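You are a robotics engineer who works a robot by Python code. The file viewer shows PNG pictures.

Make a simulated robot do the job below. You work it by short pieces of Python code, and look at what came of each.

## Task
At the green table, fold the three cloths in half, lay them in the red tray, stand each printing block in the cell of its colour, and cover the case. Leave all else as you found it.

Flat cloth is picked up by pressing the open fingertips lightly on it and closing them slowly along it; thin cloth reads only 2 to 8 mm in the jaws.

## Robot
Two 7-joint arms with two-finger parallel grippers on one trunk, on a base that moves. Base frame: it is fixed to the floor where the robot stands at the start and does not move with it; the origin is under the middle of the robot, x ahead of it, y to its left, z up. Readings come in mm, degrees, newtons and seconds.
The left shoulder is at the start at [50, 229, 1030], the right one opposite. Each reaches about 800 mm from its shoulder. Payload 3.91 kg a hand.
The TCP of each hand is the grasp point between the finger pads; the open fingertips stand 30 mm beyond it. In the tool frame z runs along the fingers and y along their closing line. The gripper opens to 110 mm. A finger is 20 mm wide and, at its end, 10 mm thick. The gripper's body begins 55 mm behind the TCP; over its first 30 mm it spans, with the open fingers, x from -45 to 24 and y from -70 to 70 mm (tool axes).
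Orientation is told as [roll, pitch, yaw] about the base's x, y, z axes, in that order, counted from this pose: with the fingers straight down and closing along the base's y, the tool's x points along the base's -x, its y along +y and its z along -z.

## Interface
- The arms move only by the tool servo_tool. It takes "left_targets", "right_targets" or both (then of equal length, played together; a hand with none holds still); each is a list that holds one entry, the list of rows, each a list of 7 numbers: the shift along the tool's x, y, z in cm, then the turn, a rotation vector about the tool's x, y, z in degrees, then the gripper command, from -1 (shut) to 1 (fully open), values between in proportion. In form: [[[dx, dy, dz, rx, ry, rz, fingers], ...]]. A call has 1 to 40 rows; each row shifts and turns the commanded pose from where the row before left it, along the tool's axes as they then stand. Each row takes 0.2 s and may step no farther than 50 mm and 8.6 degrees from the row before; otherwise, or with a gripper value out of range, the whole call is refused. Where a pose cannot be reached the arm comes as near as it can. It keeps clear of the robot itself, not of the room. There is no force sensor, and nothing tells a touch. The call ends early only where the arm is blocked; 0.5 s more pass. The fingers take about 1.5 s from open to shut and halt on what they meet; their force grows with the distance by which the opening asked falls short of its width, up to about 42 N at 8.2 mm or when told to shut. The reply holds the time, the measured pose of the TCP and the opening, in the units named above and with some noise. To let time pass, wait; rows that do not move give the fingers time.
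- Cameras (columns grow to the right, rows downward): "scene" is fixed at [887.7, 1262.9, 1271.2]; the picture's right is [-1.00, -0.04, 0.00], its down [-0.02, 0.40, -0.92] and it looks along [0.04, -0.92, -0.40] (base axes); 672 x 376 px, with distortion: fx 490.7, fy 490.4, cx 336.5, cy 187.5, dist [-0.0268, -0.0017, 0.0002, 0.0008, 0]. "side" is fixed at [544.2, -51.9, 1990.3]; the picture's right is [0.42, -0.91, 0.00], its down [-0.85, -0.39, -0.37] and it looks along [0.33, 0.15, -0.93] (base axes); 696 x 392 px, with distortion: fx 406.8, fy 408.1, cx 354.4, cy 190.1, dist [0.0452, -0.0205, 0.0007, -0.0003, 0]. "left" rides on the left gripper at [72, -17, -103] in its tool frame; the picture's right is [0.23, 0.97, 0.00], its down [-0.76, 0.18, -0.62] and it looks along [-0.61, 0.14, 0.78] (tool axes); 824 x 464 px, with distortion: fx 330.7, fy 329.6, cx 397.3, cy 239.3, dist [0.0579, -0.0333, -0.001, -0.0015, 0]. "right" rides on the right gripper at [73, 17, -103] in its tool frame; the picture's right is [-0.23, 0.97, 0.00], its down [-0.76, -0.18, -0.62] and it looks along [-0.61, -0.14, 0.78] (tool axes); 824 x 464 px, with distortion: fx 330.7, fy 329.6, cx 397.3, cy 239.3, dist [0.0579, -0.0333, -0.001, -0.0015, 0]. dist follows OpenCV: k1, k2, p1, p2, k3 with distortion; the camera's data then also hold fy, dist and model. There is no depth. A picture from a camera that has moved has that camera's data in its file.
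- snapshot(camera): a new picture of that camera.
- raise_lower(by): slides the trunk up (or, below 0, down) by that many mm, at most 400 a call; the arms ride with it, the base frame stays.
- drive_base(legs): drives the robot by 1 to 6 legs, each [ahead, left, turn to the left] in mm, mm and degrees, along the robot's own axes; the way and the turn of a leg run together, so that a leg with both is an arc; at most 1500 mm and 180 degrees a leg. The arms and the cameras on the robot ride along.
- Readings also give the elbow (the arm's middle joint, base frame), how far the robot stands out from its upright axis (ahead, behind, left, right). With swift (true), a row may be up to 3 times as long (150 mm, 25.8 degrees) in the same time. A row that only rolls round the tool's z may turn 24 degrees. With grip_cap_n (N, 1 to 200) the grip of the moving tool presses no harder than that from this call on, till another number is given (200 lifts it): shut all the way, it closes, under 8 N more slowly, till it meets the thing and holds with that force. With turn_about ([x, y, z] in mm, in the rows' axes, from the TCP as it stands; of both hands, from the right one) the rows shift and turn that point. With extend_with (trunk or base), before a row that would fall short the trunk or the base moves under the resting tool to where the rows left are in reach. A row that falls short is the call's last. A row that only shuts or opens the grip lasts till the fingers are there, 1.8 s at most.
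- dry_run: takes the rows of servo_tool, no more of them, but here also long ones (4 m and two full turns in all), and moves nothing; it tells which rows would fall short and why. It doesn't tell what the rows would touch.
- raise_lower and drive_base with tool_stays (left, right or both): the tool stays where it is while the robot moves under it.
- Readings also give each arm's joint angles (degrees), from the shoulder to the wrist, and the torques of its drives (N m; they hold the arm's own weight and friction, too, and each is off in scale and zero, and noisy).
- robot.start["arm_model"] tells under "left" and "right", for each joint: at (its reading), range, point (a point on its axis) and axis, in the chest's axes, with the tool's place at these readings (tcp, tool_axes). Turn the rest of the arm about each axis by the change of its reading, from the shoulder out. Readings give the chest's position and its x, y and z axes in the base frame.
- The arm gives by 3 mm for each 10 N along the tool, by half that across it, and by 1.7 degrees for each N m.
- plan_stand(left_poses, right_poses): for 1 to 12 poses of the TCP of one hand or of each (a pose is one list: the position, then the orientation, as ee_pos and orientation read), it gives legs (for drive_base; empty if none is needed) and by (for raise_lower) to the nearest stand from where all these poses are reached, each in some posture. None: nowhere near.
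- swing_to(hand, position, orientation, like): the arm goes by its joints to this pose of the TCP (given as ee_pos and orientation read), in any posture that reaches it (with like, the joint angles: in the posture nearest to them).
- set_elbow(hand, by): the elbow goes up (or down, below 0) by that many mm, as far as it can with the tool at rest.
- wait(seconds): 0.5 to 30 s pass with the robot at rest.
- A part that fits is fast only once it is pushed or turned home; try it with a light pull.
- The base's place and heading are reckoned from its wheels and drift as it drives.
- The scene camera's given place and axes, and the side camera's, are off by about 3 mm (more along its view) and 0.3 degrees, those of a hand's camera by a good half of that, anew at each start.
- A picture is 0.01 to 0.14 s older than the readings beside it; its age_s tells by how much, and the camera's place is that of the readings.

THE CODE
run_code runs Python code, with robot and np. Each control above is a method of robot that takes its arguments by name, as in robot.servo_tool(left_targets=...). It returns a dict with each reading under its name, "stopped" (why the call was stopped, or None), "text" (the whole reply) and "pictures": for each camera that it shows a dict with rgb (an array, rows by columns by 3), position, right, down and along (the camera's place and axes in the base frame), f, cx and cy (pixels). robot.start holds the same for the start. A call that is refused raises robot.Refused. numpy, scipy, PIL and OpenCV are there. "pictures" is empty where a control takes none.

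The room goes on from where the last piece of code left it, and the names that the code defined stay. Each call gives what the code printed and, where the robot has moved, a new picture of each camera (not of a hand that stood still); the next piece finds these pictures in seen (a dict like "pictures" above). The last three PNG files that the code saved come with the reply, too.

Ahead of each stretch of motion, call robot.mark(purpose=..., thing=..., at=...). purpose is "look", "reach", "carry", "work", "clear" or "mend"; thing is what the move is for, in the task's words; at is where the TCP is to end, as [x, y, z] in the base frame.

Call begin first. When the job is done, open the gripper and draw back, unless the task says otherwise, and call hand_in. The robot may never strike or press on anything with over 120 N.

Request:
begin()

```text
The code runs in /workdir/runs/start0.
clock: 0.0
left_ee_pos: [496.6, 104.3, 995.3]
left_orientation: [0.1, -0.3, 0.4]
left_width: 109.9
left_joint angles: [93.8, 22.2, -66.4, 81.5, 89.6, -115.2, 60.3]
left_joint torques: [15.51, -0.48, 4.88, 1.05, -0.06, -0.23, 0.28]
left_elbow: [343.1, 329.0, 1058.0]
right_ee_pos: [344.0, -238.2, 979.2]
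right_orientation: [-0.1, 0.1, -0.5]
right_width: 109.9
right_joint angles: [88.4, 57.6, -58.5, 123.1, -73.2, 115.5, -110.4]
right_joint torques: [7.46, -0.08, 4.18, -1.22, 0.0, 0.11, 0.07]
right_elbow: [231.0, -482.0, 1035.0]
trunk travel left (down, up): [-250.0, 253.0]
robot x, y, heading: [2.1, 2.7, -0.1]
stands out: [540.0, 300.0, 400.0, 550.0]
chest position: [-0.1, -0.2, 1030.0]
chest axes: [[1.0, 0.0, 0.0], [0.0, 1.0, 0.0], [0.0, 0.0, 1.0]]
at 0 s; pictures: scene, right, left, side
```

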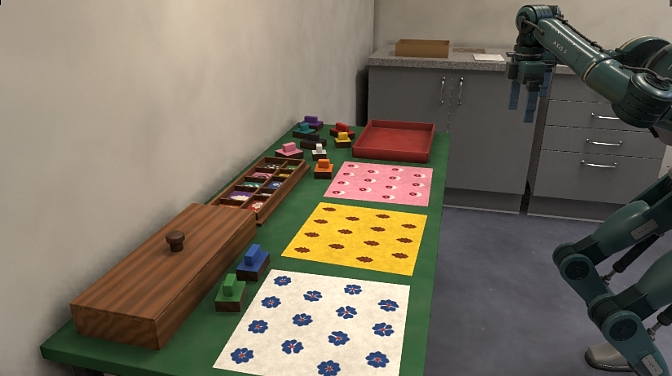

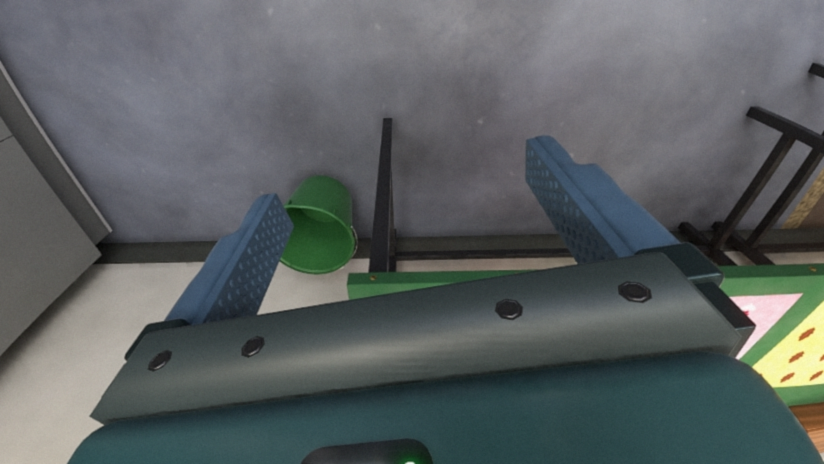

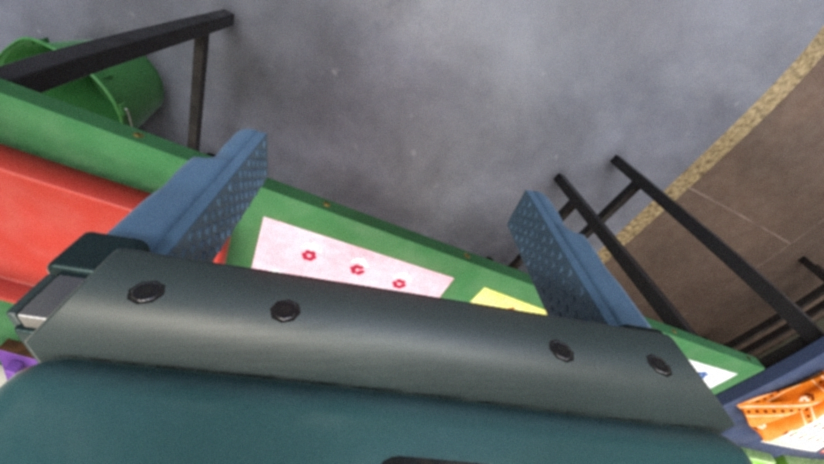

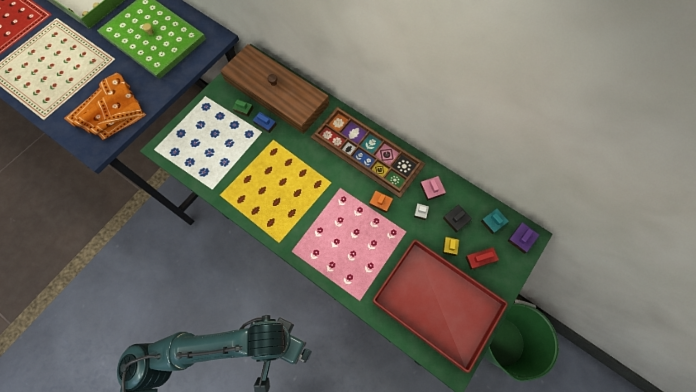

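```python
import cv2, numpy as np, os
from PIL import Image
S=robot.start
print(S.keys())
for k,v in S['pictures'].items():
    print(k,{a:(b if a!='rgb' else b.shape) for a,b in v.items()})
print(S['arm_model'])
def crop(p,x0,y0,x1,y1,s,name):
    im=p['rgb'] if isinstance(p,dict) else p
    c=cv2.resize(np.ascontiguousarray(im[y0:y1,x0:x1]),None,fx=s,fy=s,interpolation=cv2.INTER_CUBIC)
    Image.fromarray(c).save(name)
P0=S['pictures']
crop(P0['side'],290,90,560,290,5,'a.png')
crop(P0['side'],130,30,350,250,5,'b.png')
crop(P0['scene'],180,100,460,310,5,'c.png')
print(os.getcwd(),os.listdir('.'))
```

```text
dict_keys(['stopped', 'text', 'clock', 'left_ee_pos', 'left_orientation', 'left_width', 'left_joint angles', 'left_joint torques', 'left_elbow', 'right_ee_pos', 'right_orientation', 'right_width', 'right_joint angles', 'right_joint torques', 'right_elbow', 'trunk travel left (down, up)', 'robot x, y, heading', 'stands out', 'chest position', 'chest axes', 'pictures', 'arm_model'])
scene {'position': array([ 887.7, 1262.9, 1271.2]), 'right': array([-0.9992, -0.0402,  0.    ]), 'down': array([-0.0159,  0.3961, -0.9181]), 'along': array([ 0.0369, -0.9173, -0.3964]), 'f': 490.7, 'cx': 336.5, 'cy': 187.5, 'fy': 490.4, 'dist': array([-0.0268, -0.0017,  0.0002,  0.0008,  0.    ]), 'model': 'radial', 'age_s': 0.099, 'rgb': (376, 672, 3)}
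right {'position': array([ 272.9, -220.7, 1082.5]), 'right': array([ 0.237 ,  0.9715, -0.0028]), 'down': array([ 0.762 , -0.1841,  0.6209]), 'along': array([ 0.6027, -0.1492, -0.7838]), 'f': 330.7, 'cx': 397.3, 'cy': 239.3, 'fy': 329.6, 'dist': array([ 0.0579, -0.0333, -0.001 , -0.0015,  0.    ]), 'model': 'radial', 'age_s': 0.031, 'rgb': (464, 824, 3)}
left {'position': array([ 423.8,   87.5, 1098.5]), 'right': array([-0.2339,  0.9722,  0.0018]), 'down': array([0.7585, 0.1813, 0.6259]), 'along': array([ 0.6082,  0.1478, -0.7799]), 'f': 330.7, 'cx': 397.3, 'cy': 239.3, 'fy': 329.6, 'dist': array([ 0.0579, -0.0333, -0.001 , -0.0015,  0.    ]), 'model': 'radial', 'age_s': 0.036, 'rgb': (464, 824, 3)}
side {'position': array([ 544.2,  -51.9, 1990.3]), 'right': array([ 0.4173, -0.9088,  0.    ]), 'down': array([-0.8456, -0.3883, -0.3663]), 'along': array([ 0.3329,  0.1529, -0.9305]), 'f': 406.8, 'cx': 354.4, 'cy': 190.1, 'fy': 408.1, 'dist': array([ 0.0452, -0.0205,  0.0007, -0.0003,  0.    ]), 'model': 'radial', 'age_s': 0.102, 'rgb': (392, 696, 3)}
{'left': {'at': [93.81, 22.19, -66.44, 81.5, 89.56, -115.19, 60.3], 'range': [[-66.0, 170.0], [-23.0, 147.0], [-147.0, 147.0], [2.0, 144.0], [-164.0, 164.0], [-115.0, 115.0], [-172.0, 172.0]], 'point': [[50.0, 164.6, 0.0], [50.0, 229.0, 0.0], [135.9, 264.1, 5.7], [342.8, 329.1, 27.5], [403.5, 263.9, 68.4], [495.7, 104.0, 155.4], [496.0, 104.1, 100.4]], 'axis': [[0.0, -1.0, 0.0], [-0.0665, 0.0, 0.9978], [-0.9239, -0.3777, -0.0616], [0.2115, -0.3701, -0.9046], [-0.4519, 0.7836, -0.4263], [-0.8649, -0.5018, -0.0055], [-0.0052, -0.0021, 1.0]], 'slides': [False, False, False, False, False, False, False], 'tcp': [496.7, 104.4, -34.6], 'tool_axes': [[-1.0, -0.0074, -0.0052], [-0.0074, 1.0, 0.002], [0.0052, 0.0021, -1.0]]}, 'right': {'at':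 [88.37, 57.61, -58.51, 123.1, -73.17, 115.51, -110.4], 'range': [[-66.0, 170.0], [-23.0, 147.0], [-147.0, 147.0], [2.0, 144.0], [-164.0, 164.0], [-115.0, 115.0], [-172.0, 172.0]], 'point': [[50.0, -164.6, 0.0], [50.0, -229.0, 0.0], [99.8, -307.5, -1.4], [230.7, -481.6, 5.3], [278.7, -409.8, 51.7], [344.6, -237.7, 139.1], [344.5, -237.8, 84.1]], 'axis': [[0.0, -1.0, 0.0], [-0.0285, 0.0, -0.9996], [0.5354, -0.8445, -0.0153], [-0.4166, -0.2798, 0.865], [0.3231, 0.8438, 0.4285], [-0.9339, 0.3574, 0.0005], [-0.0013, -0.0021, -1.0]], 'slides': [False, False, False, False, False, False, False], 'tcp': [344.3, -238.1, -50.9], 'tool_axes': [[-1.0, 0.0095, 0.0013], [0.0095, 1.0, -0.0021], [-0.0013, -0.0021, -1.0]]}}
/workdir/runs/start0 ['now.json', '.link', '.new', 'a.png', '.mark', 'c.png', '.shown', 'printed.txt', 'pics', 'b.png']
at 0 s; pictures: a.png, b.png, c.png
```

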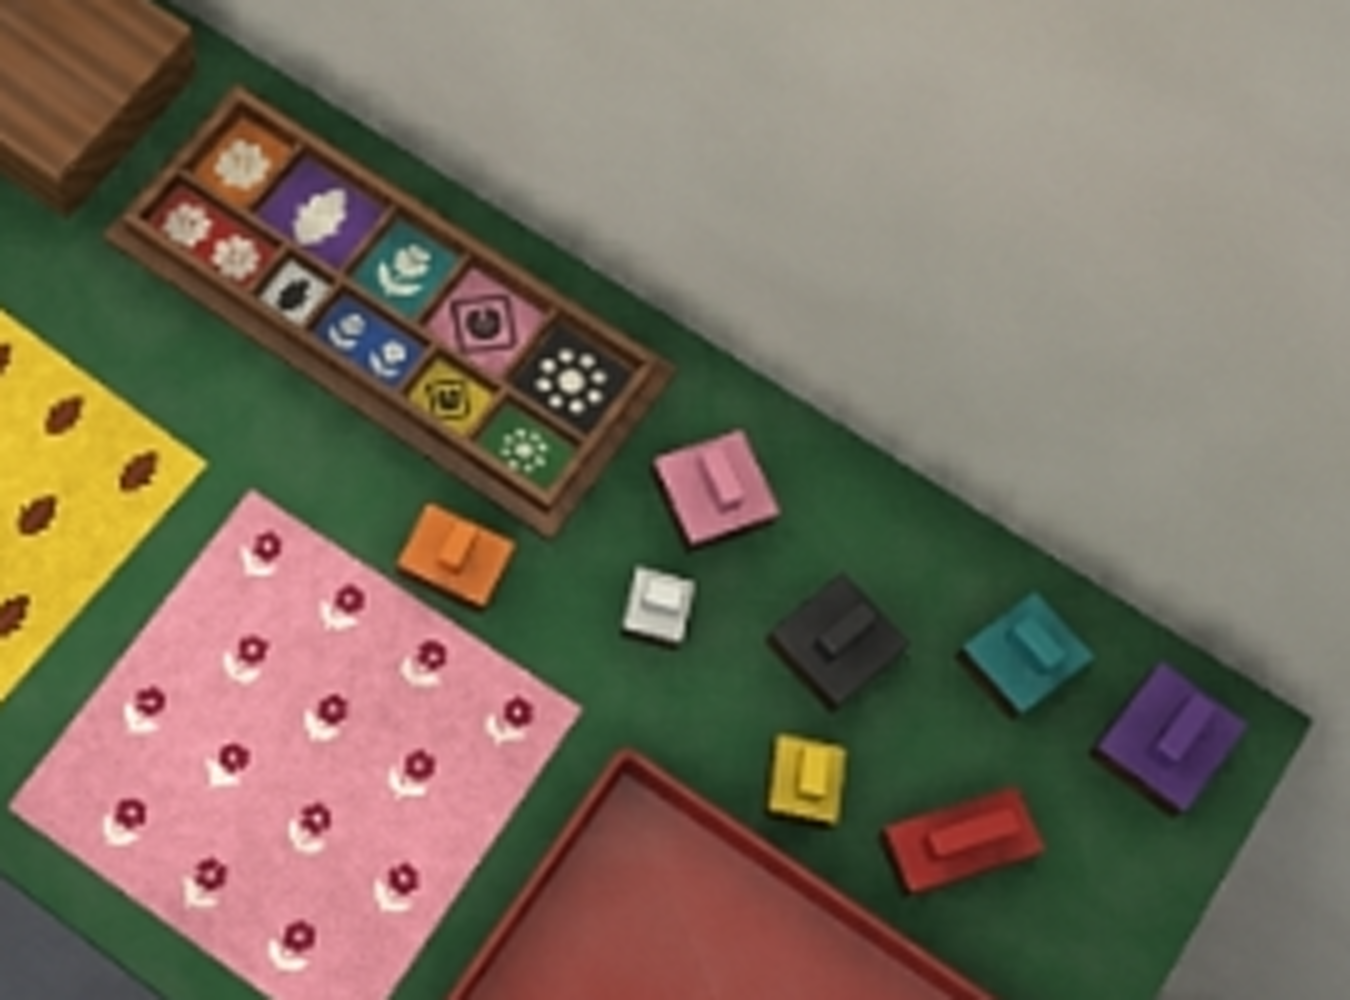

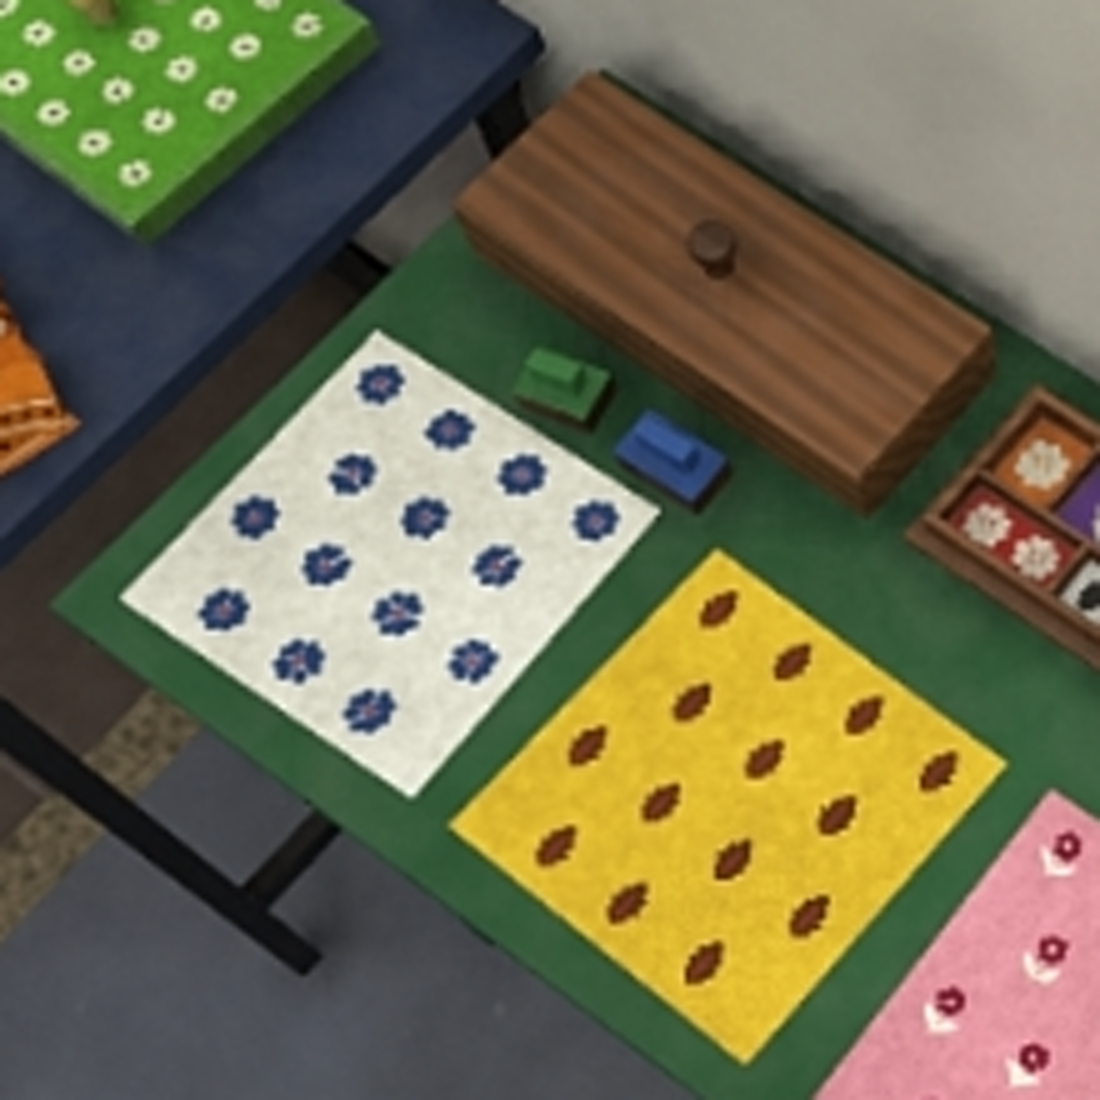

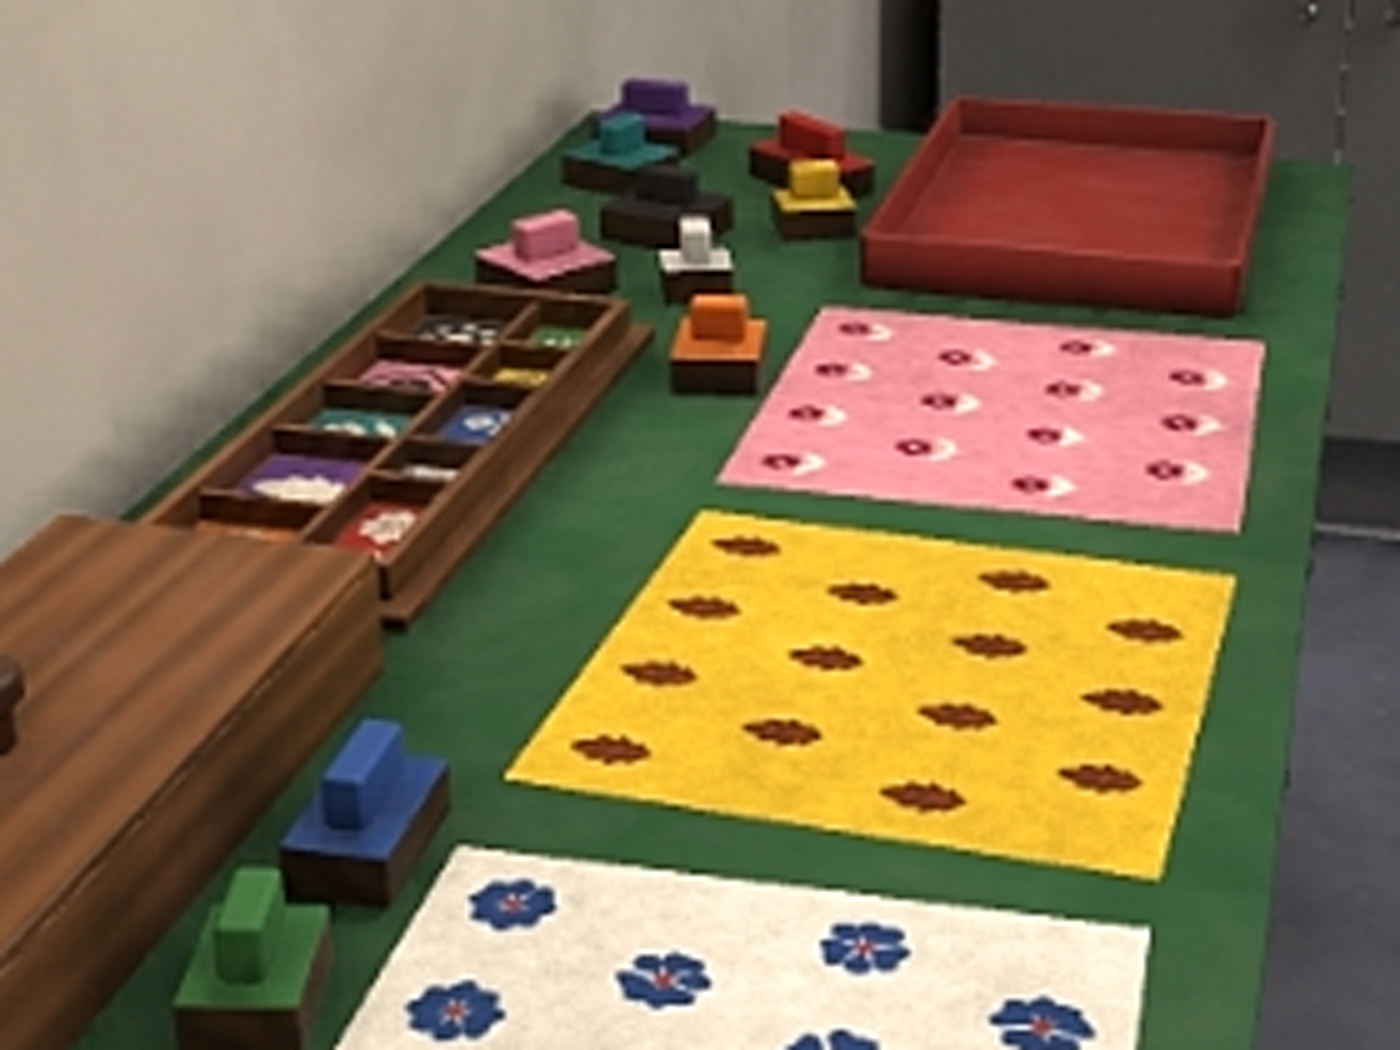

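```python
def Kof(p): return np.array([[p['f'],0,p['cx']],[0,p.get('fy',p['f']),p['cy']],[0,0,1.]])
def Rof(p): return np.array([p['right'],p['down'],p['along']],float)
def ray(p,u,v):
    n=cv2.undistortPointsIter(np.array([[[u,v]]],float),Kof(p),np.array(p['dist'],float),None,None,(3,100,1e-9))[0,0]
    d=Rof(p).T@np.array([n[0],n[1],1.]); return np.array(p['position'],float),d/np.linalg.norm(d)
def onz(p,u,v,z):
    o,d=ray(p,u,v); return o+d*(z-o[2])/d[2]
def proj(p,X):
    X=np.atleast_2d(np.array(X,float)); c=(X-p['position'])@Rof(p).T
    x=c[:,0]/c[:,2]; y=c[:,1]/c[:,2]; r2=x*x+y*y; k1,k2,p1,p2,k3=p['dist']
    g=1+k1*r2+k2*r2*r2+k3*r2**3
    xd=x*g+2*p1*x*y+p2*(r2+2*x*x); yd=y*g+p1*(r2+2*y*y)+2*p2*x*y
    out=np.stack([p['f']*xd+p['cx'],p['fy']*yd+p['cy']],1)
    out[(c[:,2]<=0)|(r2>2.6)]=-1e4
    return out
def tri(*obs):
    A=np.zeros((3,3));b=np.zeros(3);rs=[]
    for p,u,v in obs:
        o,d=ray(p,u,v);M=np.eye(3)-np.outer(d,d);A+=M;b+=M@o;rs.append((o,M))
    X=np.linalg.solve(A,b); return X,[round(float(np.linalg.norm(M@(X-o))),1) for o,M in rs]
def uc(x,y,x0,y0,s): return ((x+.5)/s-.5+x0,(y+.5)/s-.5+y0)
np.set_printoptions(precision=1,suppress=True,linewidth=150)
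sd,sc=P0['side'],P0['scene']
A=lambda x,y:uc(x,y,290,90,5);B=lambda x,y:uc(x,y,130,30,5);C=lambda x,y:uc(x,y,180,100,5)
for n,a,c in [('pink far-left',A(251,489),C(717,484)),('pink far right',A(582,709),C(821,307)),('pink near left',A(9,806),C(1240,532)),
 ('yel far left',B(718,548),C(503,778)),('yel far right',B(1007,765),C(702,510)),('yel near left',B(449,825),C(1160,882)),('yel near right',B(746,1065),C(1236,577)),
 ('white far right',B(661,511),C(458,845)),('white near right',B(413,799),C(1150,929)),('table far right',A(1311,718),C(590,112)),
 ('tray far left top',A(625,750),C(862,236)),('case near right base',A(553,535),C(654,326)),('case near left base',A(106,235),C(407,622)),('cover near right top',B(861,477),C(375,550)),('cover far right top',B(990,326),C(65,516))]:
    print(n,*tri((sd,*a),(sc,*c)))
def ortho(p,z,x0,x1,y0,y1,s=1.0):
    # rows: x from x1 down to x0 ; cols: y from y1 to y0
    xs=x1-(np.arange(int((x1-x0)*s))+.5)/s; ys=y1-(np.arange(int((y1-y0)*s))+.5)/s
    X,Y=np.meshgrid(xs,ys,indexing='ij'); uv=proj(p,np.stack([X.ravel(),Y.ravel(),np.full(X.size,z)],1)).astype(np.float32)
    return cv2.remap(p['rgb'],uv[:,0].reshape(X.shape),uv[:,1].reshape(X.shape),cv2.INTER_CUBIC)
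def grid(im,x0,x1,y0,y1,s,step=50,lines=True):
    im=im.copy();ov=im.copy()
    for x in range(int(np.ceil(x0/step)*step),int(x1)+1,step):
        r=int(round((x1-x)*s-.5)); cv2.line(ov,(0,r),(im.shape[1] if lines else 12,r),(255,255,255),1)
    for y in range(int(np.ceil(y0/step)*step),int(y1)+1,step):
        c=int(round((y1-y)*s-.5)); cv2.line(ov,(c,0),(c,im.shape[0] if lines else 12),(255,255,255),1)
    im=cv2.addWeighted(im,.7,ov,.3,0)
    for x in range(int(np.ceil(x0/step)*step),int(x1)+1,step):
        cv2.putText(im,str(x),(2,int((x1-x)*s)-2),0,.4,(0,255,255),1)
    for y in range(int(np.ceil(y0/step)*step),int(y1)+1,step):
        cv2.putText(im,str(y),(int((y1-y)*s)+2,12),0,.4,(0,255,255),1)
    return im
def omap(p,z,x0,x1,y0,y1,s,name,step=50):
    im=grid(ortho(p,z,x0,x1,y0,y1,s),x0,x1,y0,y1,s,step); Image.fromarray(im).save(name); return im
```

```text
pink far-left [963.8 192.4 785. ] [0.6, 0.6]
pink far right [919.1 -53.8 784.8] [0.7, 0.7]
pink near left [719.2 236.6 784.9] [0.0, 0.0]
yel far left [1026.7  467.9  786.5] [0.5, 0.5]
yel far right [967.7 224.9 785.9] [0.4, 0.4]
yel near left [784.4 526.7 785.2] [0.5, 0.5]
yel near right [726.3 282.9 784.7] [0.7, 0.7]
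white far right [1035.5  515.8  787.1] [0.0, 0.0]
white near right [790.4 556.3 785.6] [0.8, 0.8]
table far right [1098.  -455.7  784.9] [0.1, 0.1]
tray far left top [896.5 -86.1 817. ] [0.6, 0.6]
case near right base [1011.     4.9  794.7] [1.0, 1.0]
case near left base [1083.8  356.1  793.6] [1.2, 1.2]
cover near right top [1088.2  385.4  841.3] [0.9, 0.9]
cover far right top [1224.   359.2  842.3] [2.4, 2.4]
at 0 s; pictures: none, as the robot has not moved
```

```python
im=omap(sd,785,500,1450,-550,1000,1.0,'a.png',100)
crop(sd,0,0,696,392,2,'b.png')
crop(sc,0,0,672,376,2,'c.png')
```

```text
at 0 s; pictures: a.png, b.png, c.png
```

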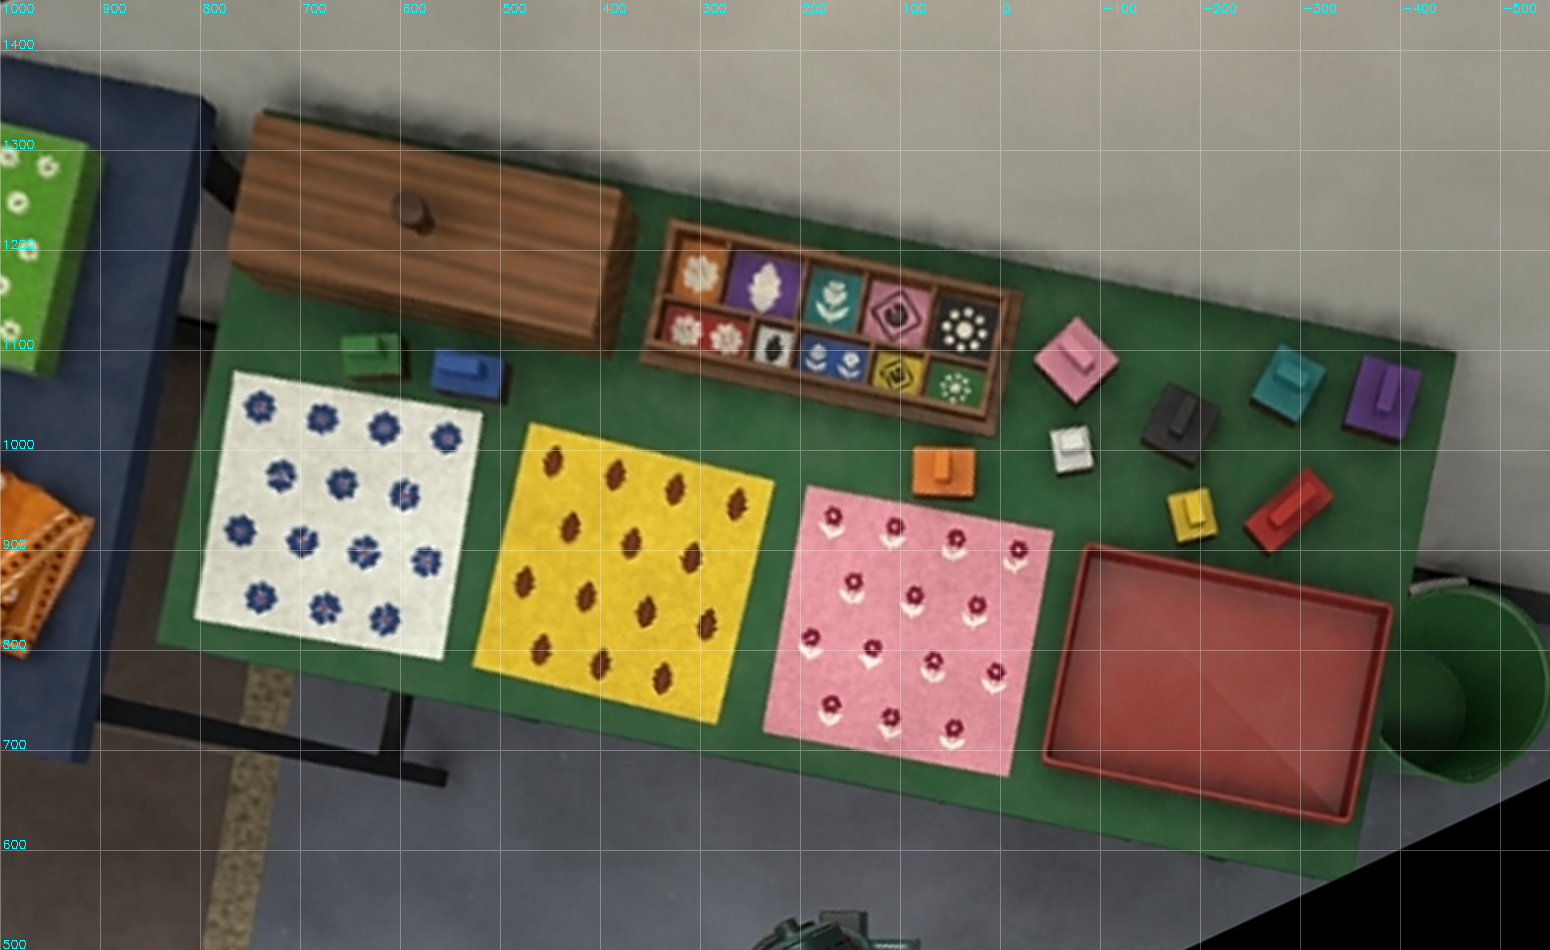

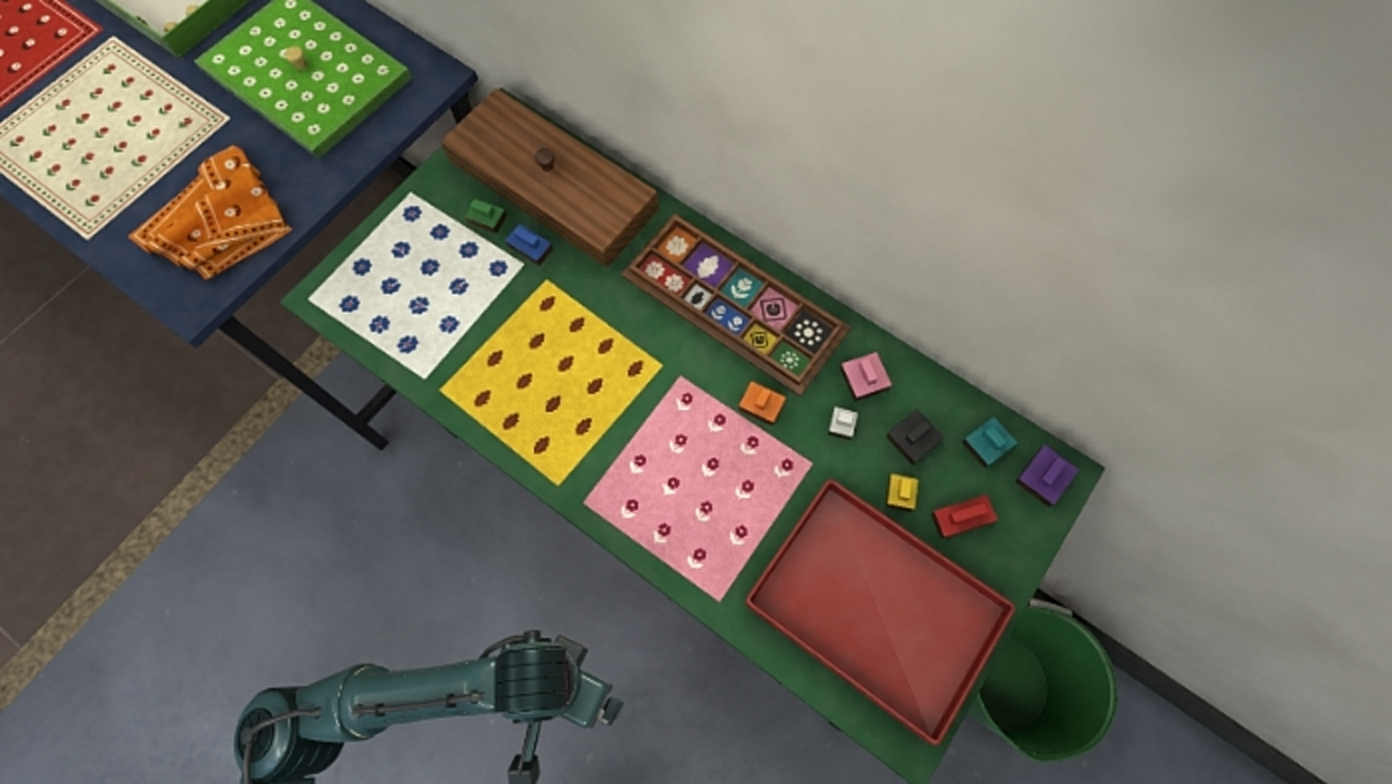

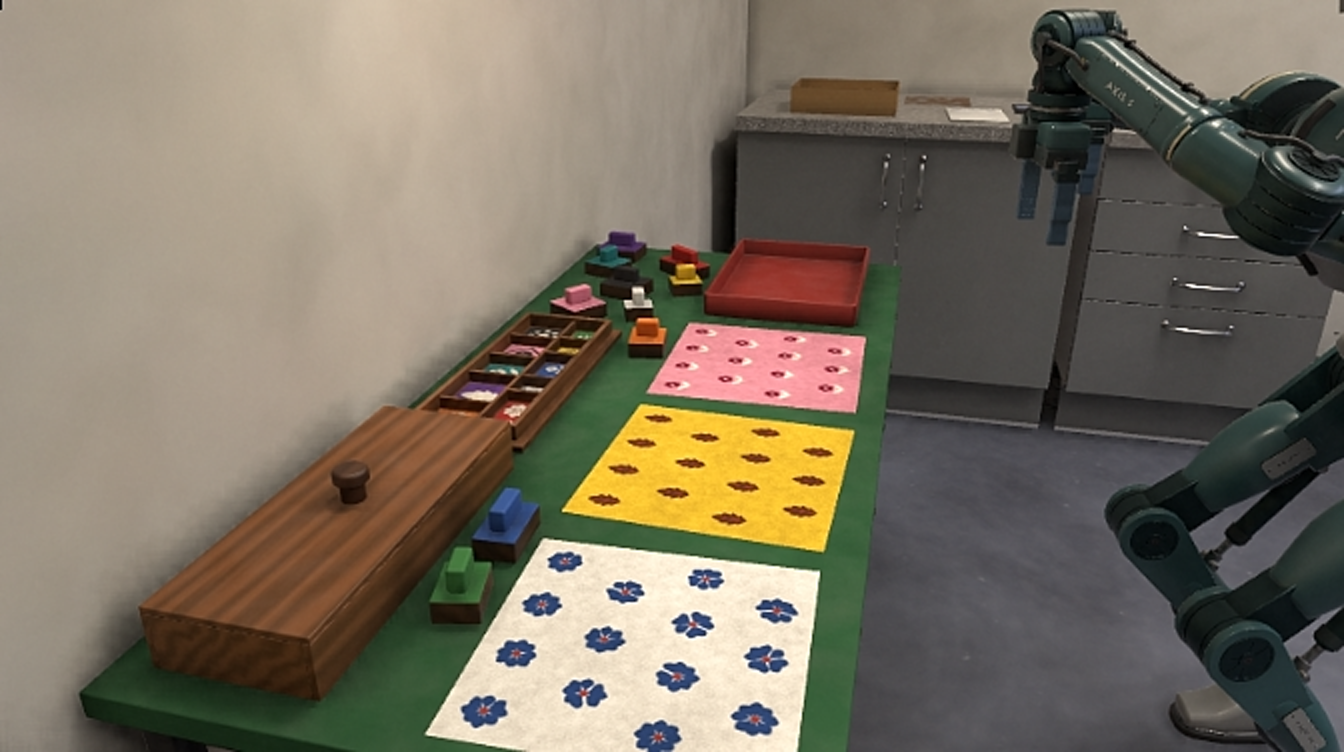

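```python
from scipy.spatial.transform import Rotation as Rot, Slerp
from scipy.optimize import least_squares
R0=np.diag([-1.,1,-1])
def rpy2R(o): return Rot.from_euler('xyz',o,degrees=True).as_matrix()@R0
def R2rpy(R): return Rot.from_matrix(R@R0).as_euler('xyz',degrees=True)
def Rz(a): return Rot.from_euler('z',a,degrees=True).as_matrix()
def Ry(a): return Rot.from_euler('y',a,degrees=True).as_matrix()
def Rx(a): return Rot.from_euler('x',a,degrees=True).as_matrix()
AM=S['arm_model']
def fk(h,q,allp=False):
    m=AM[h];R=np.eye(3);t=np.zeros(3);pts=[]
    for i in range(7):
        a=np.array(m['axis'][i]);a=a/np.linalg.norm(a);p=np.array(m['point'][i])
        pts.append(R@p+t)
        Ri=Rot.from_rotvec(a*np.radians(q[i]-m['at'][i])).as_matrix()
        t=t+R@(p-Ri@p);R=R@Ri
    P=R@np.array(m['tcp'])+t;Q=R@np.array(m['tool_axes']).T
    return (P,Q,pts) if allp else (P,Q)
def ik(h,P,Q,q0,w=0.02):
    m=AM[h];lo,hi=np.array(m['range']).T;q0=np.clip(np.array(q0,float),lo+1e-3,hi-1e-3)
    def f(q):
        p,r=fk(h,q); return np.r_[p-P,5*np.degrees(Rot.from_matrix(r@Q.T).as_rotvec()),w*(q-q0)]
    s=least_squares(f,q0,bounds=(lo,hi),max_nfev=60); return s.x,np.linalg.norm(s.fun[:3]),np.linalg.norm(s.fun[3:6])/5
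for h in ('left','right'):
    pts=np.array(AM[h]['point']);print(h,np.linalg.norm(pts[3]-pts[1]),np.linalg.norm(pts[5]-pts[3]),np.linalg.norm(pts[5]-AM[h]['tcp']))
# table edges from the map (pixel -> x=1450-row, y=1000-col)
M=lambda c,r:np.array([1450-r-.5,1000-c-.5])
a,b=M(157,641),M(1330,878); print('front edge',np.degrees(np.arctan2(*(a-b))))
a,b=M(640,182),M(1456,352); print('back edge',np.degrees(np.arctan2(*(a-b))))
TH=-11.5
RT=Rz(TH)
def T2B(p): return RT@np.array(p,float)
def B2T(p): return RT.T@np.array(p,float)
def camT(p):
    q=dict(p)
    for k in('position','right','down','along'): q[k]=B2T(p[k])
    return q
sdT,scT=camT(sd),camT(sc)
omap(sdT,785,560,1220,-280,1040,1.2,'a.png',50)
# things on the floor
rT,lT=camT(P0['right']),camT(P0['left'])
print('right foot tip',onz(rT,387,119,20),'left cam',onz(lT,230,17,20))
print('feet',onz(rT,750,110,20),onz(lT,558,178,20),onz(rT,812,68,20),onz(lT,616,160,20), onz(sdT,192,223,20))
print('bucket',onz(rT,320,178,0))
print('knee',[ (ray(sc,553,262)[0]+ray(sc,553,262)[1]*t) for t in (1650,1750,1850)])
```

```text
left 310.65752847790446 300.6772854739779 190.00305260705682
right 310.6241136808281 300.6041583212049 190.00065789359783
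front edge 11.422608394672181
back edge 11.768288932020644
right foot tip [ 665.  -210.8   20. ] left cam [ 678.9 -187.6   20. ]
feet [684.4 909.3  20. ] [679.5 943.8  20. ] [ 558.2 1041.8   20. ] [ 543.2 1075.5   20. ] [ 547.4 1068.2   20. ]
bucket [ 874.  -466.7    0. ]
knee [array([277.4, -43.8, 469.6]), array([ 240.4, -123. ,  421. ]), array([ 203.4, -202.2,  372.4])]
at 0 s; pictures: a.png
```

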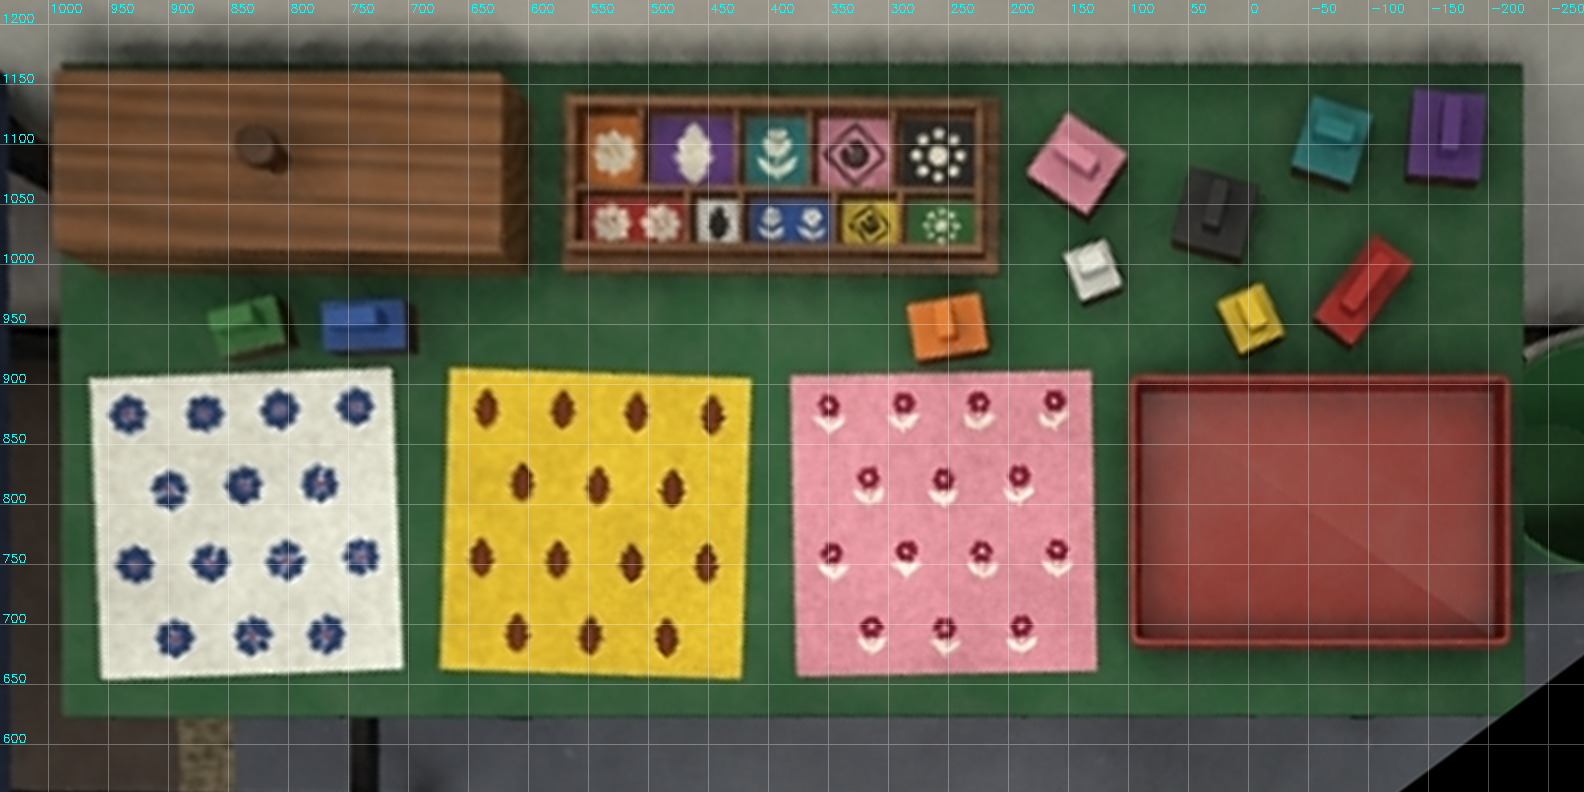

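```python
def snap(c,n=1):
    ps=[robot.snapshot(camera=c)['pictures'][c] for _ in range(n)]
    p=dict(ps[-1]); p['rgb']=np.clip(np.mean([q['rgb'].astype(float) for q in ps],0)+.5,0,255).astype(np.uint8); return p
sd0,sc0=snap('side',6),snap('scene',6)
sdT,scT=camT(sd0),camT(sc0)
omap(sdT,805,900,1170,-220,300,3,'a.png',50)
omap(sdT,808,900,1170,190,610,3.5,'b.png',50)
crop(sc0,50,180,290,376,6,'c.png')
r=robot.snapshot(camera='side');print({k:v for k,v in r.items() if k not in('pictures','text')})
```

```text
{'stopped': None, 'taken': ''}
at 0 s; pictures: a.png, b.png, c.png
```

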